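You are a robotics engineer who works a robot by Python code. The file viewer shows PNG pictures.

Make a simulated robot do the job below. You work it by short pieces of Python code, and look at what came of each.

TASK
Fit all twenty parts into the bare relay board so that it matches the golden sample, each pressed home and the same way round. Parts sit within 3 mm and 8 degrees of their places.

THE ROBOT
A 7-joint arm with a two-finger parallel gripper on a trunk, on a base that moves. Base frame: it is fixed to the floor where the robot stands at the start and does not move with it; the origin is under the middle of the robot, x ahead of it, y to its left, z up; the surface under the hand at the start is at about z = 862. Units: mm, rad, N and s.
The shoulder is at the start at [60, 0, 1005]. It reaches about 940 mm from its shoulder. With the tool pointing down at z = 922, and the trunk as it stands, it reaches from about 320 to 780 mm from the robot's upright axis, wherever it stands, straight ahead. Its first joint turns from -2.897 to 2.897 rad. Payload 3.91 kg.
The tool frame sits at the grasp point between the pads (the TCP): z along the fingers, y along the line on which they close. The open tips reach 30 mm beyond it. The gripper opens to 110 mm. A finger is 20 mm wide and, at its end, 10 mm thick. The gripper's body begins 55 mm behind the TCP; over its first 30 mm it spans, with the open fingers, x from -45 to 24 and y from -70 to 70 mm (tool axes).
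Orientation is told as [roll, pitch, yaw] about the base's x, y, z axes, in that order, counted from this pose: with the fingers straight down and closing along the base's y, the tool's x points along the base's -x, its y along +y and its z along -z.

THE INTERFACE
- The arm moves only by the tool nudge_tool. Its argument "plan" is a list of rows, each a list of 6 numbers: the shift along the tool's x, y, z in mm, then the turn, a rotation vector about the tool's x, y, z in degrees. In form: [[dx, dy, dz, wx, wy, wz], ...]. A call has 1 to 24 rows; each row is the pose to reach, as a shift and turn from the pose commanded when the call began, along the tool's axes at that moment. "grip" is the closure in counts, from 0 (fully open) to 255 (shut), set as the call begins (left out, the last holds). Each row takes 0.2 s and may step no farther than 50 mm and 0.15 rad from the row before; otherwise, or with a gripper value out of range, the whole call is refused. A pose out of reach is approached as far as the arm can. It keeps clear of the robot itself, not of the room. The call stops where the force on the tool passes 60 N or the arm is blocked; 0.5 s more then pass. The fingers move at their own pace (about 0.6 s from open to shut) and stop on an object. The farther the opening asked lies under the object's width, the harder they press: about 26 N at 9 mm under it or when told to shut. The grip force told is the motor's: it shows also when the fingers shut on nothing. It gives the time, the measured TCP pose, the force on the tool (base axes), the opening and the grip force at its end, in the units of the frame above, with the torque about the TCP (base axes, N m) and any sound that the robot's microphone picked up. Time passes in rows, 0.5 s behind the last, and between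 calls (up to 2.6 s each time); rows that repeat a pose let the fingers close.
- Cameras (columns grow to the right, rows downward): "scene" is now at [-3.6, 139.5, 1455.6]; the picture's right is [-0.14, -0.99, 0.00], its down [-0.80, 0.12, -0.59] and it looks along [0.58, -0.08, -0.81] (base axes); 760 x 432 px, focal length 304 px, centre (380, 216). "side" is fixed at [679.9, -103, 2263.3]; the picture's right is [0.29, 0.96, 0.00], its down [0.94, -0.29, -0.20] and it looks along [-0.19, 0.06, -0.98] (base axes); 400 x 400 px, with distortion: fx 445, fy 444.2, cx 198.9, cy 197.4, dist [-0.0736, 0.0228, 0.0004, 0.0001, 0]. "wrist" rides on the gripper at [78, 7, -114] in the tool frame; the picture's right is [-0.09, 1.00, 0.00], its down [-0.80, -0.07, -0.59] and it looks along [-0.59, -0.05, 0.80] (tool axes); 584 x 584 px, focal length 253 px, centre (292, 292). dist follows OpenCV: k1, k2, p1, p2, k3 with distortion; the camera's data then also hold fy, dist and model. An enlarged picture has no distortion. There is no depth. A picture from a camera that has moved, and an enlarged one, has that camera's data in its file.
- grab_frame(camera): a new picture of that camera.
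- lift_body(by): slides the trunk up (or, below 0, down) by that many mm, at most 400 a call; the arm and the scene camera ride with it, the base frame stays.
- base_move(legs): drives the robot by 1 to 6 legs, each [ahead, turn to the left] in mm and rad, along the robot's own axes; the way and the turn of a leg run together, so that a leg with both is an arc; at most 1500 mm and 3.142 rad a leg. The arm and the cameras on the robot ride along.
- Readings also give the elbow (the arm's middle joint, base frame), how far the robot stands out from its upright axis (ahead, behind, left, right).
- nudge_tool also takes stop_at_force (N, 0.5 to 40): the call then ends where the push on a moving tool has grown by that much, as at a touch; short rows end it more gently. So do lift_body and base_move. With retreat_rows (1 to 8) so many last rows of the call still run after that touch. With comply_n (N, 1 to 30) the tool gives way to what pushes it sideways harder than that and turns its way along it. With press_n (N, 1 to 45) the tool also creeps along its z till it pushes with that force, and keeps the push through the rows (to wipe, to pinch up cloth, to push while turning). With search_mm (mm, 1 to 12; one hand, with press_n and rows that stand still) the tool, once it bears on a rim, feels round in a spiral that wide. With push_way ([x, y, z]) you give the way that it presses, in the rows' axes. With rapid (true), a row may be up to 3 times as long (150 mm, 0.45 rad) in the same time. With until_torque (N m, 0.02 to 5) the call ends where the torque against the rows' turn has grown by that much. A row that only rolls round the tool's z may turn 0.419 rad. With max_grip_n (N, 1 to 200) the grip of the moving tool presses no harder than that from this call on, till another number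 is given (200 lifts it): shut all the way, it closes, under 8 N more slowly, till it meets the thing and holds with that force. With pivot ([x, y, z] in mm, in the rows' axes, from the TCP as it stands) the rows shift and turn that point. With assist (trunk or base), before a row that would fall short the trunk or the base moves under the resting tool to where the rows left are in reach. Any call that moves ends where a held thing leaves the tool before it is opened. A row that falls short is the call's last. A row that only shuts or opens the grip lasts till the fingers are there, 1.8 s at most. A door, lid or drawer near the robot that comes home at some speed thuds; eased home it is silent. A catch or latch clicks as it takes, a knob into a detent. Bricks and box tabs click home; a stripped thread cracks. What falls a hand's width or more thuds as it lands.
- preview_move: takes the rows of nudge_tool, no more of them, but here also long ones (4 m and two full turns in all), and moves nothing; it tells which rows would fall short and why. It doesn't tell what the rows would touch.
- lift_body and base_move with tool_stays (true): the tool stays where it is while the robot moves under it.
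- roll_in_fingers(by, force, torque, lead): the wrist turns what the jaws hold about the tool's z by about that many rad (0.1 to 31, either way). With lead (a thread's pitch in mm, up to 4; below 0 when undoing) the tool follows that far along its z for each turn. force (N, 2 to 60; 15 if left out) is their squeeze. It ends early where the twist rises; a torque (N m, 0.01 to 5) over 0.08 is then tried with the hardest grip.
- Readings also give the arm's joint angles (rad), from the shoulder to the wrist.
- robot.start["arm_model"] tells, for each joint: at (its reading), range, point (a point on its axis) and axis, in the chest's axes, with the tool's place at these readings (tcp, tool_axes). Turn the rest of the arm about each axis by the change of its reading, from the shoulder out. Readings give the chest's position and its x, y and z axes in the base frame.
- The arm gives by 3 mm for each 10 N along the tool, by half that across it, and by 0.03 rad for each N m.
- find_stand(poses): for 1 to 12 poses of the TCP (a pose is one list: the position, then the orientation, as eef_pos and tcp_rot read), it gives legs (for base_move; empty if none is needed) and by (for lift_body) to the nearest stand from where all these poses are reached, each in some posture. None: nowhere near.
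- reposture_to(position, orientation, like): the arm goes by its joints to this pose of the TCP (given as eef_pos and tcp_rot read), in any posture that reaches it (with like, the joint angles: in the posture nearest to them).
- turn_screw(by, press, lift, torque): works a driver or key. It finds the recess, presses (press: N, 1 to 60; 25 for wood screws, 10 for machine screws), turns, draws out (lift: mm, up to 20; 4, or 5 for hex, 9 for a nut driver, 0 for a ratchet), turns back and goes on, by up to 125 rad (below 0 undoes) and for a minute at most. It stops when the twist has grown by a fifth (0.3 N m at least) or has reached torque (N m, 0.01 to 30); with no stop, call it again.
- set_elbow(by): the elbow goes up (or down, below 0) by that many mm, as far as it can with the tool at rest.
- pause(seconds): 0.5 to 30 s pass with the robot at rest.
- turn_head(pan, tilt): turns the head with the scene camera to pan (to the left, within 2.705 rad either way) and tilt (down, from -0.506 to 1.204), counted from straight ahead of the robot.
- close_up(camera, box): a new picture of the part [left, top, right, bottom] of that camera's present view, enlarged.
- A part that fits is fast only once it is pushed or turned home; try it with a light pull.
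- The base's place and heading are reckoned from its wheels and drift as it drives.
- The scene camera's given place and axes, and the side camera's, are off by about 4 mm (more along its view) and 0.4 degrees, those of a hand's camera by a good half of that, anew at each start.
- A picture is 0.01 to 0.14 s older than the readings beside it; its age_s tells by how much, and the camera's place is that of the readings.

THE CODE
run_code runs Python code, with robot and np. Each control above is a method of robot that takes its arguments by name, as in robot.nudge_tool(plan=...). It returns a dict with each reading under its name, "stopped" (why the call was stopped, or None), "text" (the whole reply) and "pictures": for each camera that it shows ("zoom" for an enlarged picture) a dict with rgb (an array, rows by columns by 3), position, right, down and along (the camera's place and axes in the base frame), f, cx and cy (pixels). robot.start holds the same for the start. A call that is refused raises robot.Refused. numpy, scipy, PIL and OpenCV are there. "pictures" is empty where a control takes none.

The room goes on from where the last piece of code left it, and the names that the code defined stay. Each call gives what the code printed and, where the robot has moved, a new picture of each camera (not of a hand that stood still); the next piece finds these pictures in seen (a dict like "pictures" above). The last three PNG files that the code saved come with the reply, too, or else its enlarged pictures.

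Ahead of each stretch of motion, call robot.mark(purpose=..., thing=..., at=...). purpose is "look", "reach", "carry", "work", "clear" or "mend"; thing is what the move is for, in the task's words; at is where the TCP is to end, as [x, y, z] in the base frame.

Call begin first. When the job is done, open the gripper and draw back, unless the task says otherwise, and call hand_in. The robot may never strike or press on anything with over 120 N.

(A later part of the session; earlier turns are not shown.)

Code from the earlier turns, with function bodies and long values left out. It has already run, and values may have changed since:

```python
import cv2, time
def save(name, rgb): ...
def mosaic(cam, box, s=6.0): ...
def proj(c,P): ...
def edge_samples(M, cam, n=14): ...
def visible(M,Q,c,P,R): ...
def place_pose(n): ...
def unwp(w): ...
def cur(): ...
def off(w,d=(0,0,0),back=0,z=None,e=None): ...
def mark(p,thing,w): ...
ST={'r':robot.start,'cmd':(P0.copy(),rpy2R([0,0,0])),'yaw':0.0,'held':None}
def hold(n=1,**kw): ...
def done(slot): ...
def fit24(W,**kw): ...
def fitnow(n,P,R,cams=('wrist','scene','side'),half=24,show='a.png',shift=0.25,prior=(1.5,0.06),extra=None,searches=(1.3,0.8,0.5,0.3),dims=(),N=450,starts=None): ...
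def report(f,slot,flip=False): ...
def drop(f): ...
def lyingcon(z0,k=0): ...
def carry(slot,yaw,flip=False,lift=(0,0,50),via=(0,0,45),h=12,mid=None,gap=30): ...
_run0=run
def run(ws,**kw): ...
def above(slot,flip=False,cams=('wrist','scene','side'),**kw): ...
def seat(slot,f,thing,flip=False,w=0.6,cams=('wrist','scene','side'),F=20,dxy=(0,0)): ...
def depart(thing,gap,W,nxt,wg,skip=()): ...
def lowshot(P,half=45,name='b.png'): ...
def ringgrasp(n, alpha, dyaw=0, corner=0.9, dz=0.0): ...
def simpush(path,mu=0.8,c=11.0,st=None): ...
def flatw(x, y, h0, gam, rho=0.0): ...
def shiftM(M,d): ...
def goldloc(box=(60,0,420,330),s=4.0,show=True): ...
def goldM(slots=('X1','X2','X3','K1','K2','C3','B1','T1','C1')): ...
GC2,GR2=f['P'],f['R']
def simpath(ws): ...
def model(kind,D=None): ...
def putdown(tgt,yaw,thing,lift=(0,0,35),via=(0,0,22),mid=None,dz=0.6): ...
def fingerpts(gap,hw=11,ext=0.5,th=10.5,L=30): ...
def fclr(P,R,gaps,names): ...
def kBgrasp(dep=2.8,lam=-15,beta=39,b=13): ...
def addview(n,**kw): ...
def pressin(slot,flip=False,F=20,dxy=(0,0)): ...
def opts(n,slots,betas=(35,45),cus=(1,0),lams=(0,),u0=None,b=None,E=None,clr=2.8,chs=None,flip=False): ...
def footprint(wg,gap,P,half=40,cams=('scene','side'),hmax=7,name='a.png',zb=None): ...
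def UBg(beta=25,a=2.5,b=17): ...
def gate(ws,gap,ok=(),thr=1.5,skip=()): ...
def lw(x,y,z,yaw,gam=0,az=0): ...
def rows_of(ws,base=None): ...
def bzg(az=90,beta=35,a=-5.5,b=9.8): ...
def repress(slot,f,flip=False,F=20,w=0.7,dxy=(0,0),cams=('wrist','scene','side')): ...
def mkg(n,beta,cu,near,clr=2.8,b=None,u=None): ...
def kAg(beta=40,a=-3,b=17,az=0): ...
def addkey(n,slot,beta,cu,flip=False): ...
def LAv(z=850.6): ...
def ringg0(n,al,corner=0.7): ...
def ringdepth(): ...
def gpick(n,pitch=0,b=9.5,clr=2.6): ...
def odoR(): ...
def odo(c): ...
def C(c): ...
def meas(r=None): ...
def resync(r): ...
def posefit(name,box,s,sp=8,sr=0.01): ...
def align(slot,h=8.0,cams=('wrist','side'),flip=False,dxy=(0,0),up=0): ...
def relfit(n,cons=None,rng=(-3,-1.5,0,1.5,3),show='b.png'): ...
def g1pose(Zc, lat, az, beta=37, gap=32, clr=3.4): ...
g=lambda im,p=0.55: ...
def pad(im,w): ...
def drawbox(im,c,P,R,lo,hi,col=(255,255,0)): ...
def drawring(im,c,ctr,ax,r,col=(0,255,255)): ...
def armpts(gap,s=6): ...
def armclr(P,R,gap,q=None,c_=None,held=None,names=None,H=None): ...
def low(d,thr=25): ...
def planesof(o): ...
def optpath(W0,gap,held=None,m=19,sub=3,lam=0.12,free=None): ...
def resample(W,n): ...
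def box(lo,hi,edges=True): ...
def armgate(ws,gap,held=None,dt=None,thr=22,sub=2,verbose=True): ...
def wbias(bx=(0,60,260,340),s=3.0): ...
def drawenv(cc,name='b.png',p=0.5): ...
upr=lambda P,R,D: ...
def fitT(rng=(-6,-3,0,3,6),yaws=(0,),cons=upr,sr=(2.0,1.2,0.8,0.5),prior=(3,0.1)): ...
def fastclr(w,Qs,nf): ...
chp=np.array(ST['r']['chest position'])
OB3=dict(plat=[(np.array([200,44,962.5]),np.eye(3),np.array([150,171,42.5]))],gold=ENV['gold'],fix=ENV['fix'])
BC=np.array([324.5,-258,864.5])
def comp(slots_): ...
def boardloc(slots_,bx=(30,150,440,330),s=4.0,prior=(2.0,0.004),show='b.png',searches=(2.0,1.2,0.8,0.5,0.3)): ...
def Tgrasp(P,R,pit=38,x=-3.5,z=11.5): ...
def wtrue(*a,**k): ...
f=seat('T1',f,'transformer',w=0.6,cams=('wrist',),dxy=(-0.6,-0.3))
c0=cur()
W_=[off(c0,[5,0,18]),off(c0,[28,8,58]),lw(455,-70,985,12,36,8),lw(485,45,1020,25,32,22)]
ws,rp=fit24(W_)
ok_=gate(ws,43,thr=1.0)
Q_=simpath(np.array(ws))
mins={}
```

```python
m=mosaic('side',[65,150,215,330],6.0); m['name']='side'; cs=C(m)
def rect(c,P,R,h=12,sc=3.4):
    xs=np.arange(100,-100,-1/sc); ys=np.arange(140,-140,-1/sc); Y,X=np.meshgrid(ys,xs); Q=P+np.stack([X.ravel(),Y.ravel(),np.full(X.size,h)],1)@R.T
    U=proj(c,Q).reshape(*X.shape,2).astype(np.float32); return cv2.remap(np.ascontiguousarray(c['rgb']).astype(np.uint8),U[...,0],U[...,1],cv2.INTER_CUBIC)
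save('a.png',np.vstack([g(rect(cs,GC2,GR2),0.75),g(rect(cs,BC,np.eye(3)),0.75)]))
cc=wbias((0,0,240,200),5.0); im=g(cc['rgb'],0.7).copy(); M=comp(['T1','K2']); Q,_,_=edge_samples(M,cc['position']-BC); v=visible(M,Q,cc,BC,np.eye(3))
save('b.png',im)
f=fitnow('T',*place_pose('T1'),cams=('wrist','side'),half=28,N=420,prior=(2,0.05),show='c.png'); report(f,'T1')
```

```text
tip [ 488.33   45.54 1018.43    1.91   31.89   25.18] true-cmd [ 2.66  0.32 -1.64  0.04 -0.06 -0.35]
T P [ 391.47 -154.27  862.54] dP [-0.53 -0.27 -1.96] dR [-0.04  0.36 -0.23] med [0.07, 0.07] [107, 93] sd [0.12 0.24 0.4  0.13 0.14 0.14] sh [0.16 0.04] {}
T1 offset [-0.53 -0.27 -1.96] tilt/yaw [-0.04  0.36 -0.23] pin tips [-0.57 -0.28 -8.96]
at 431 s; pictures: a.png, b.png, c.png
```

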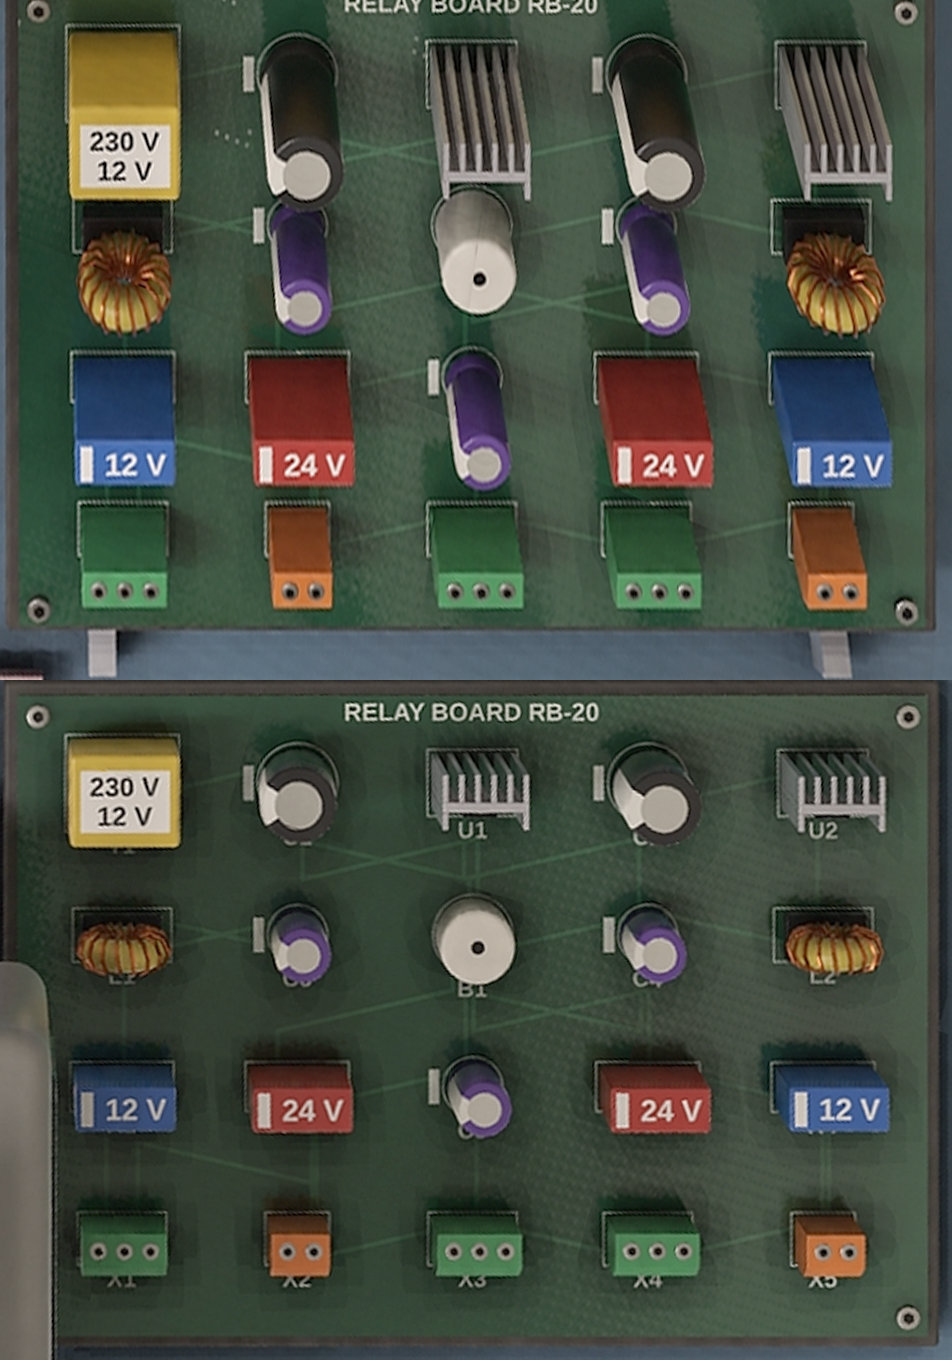

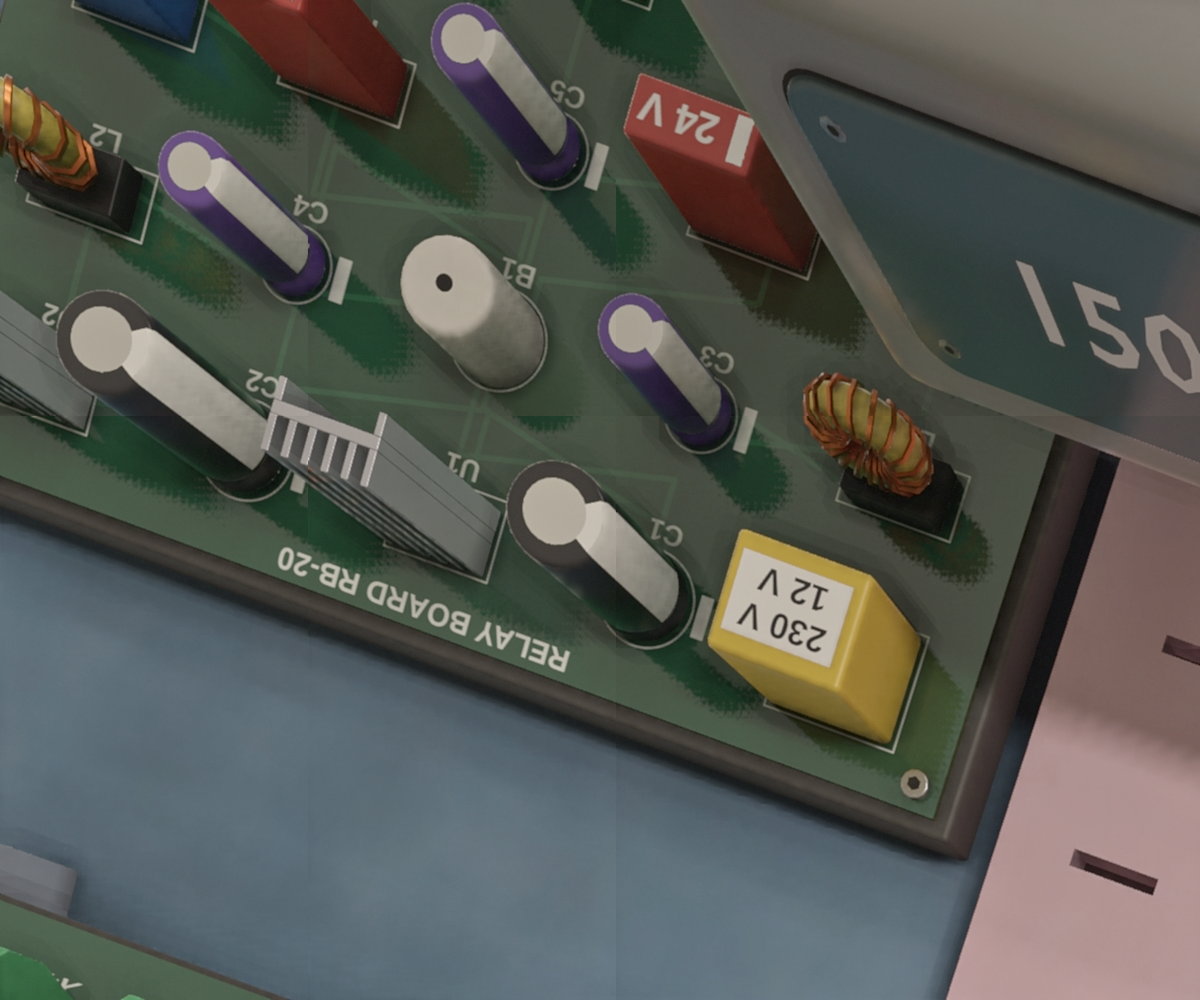

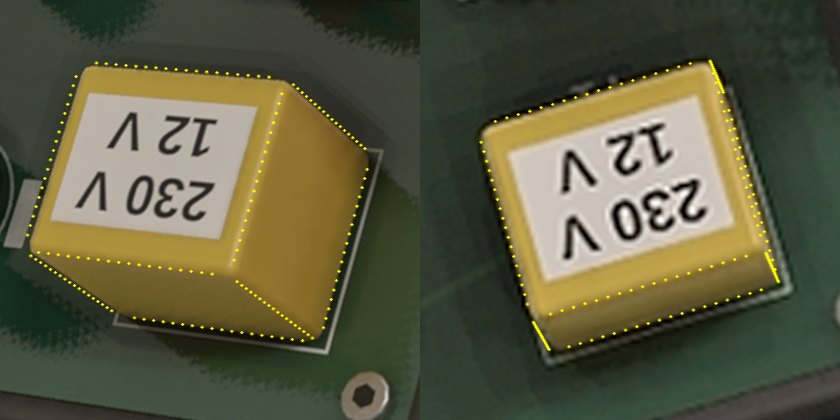

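Request:
hand_in()

```text
Handed in.
```

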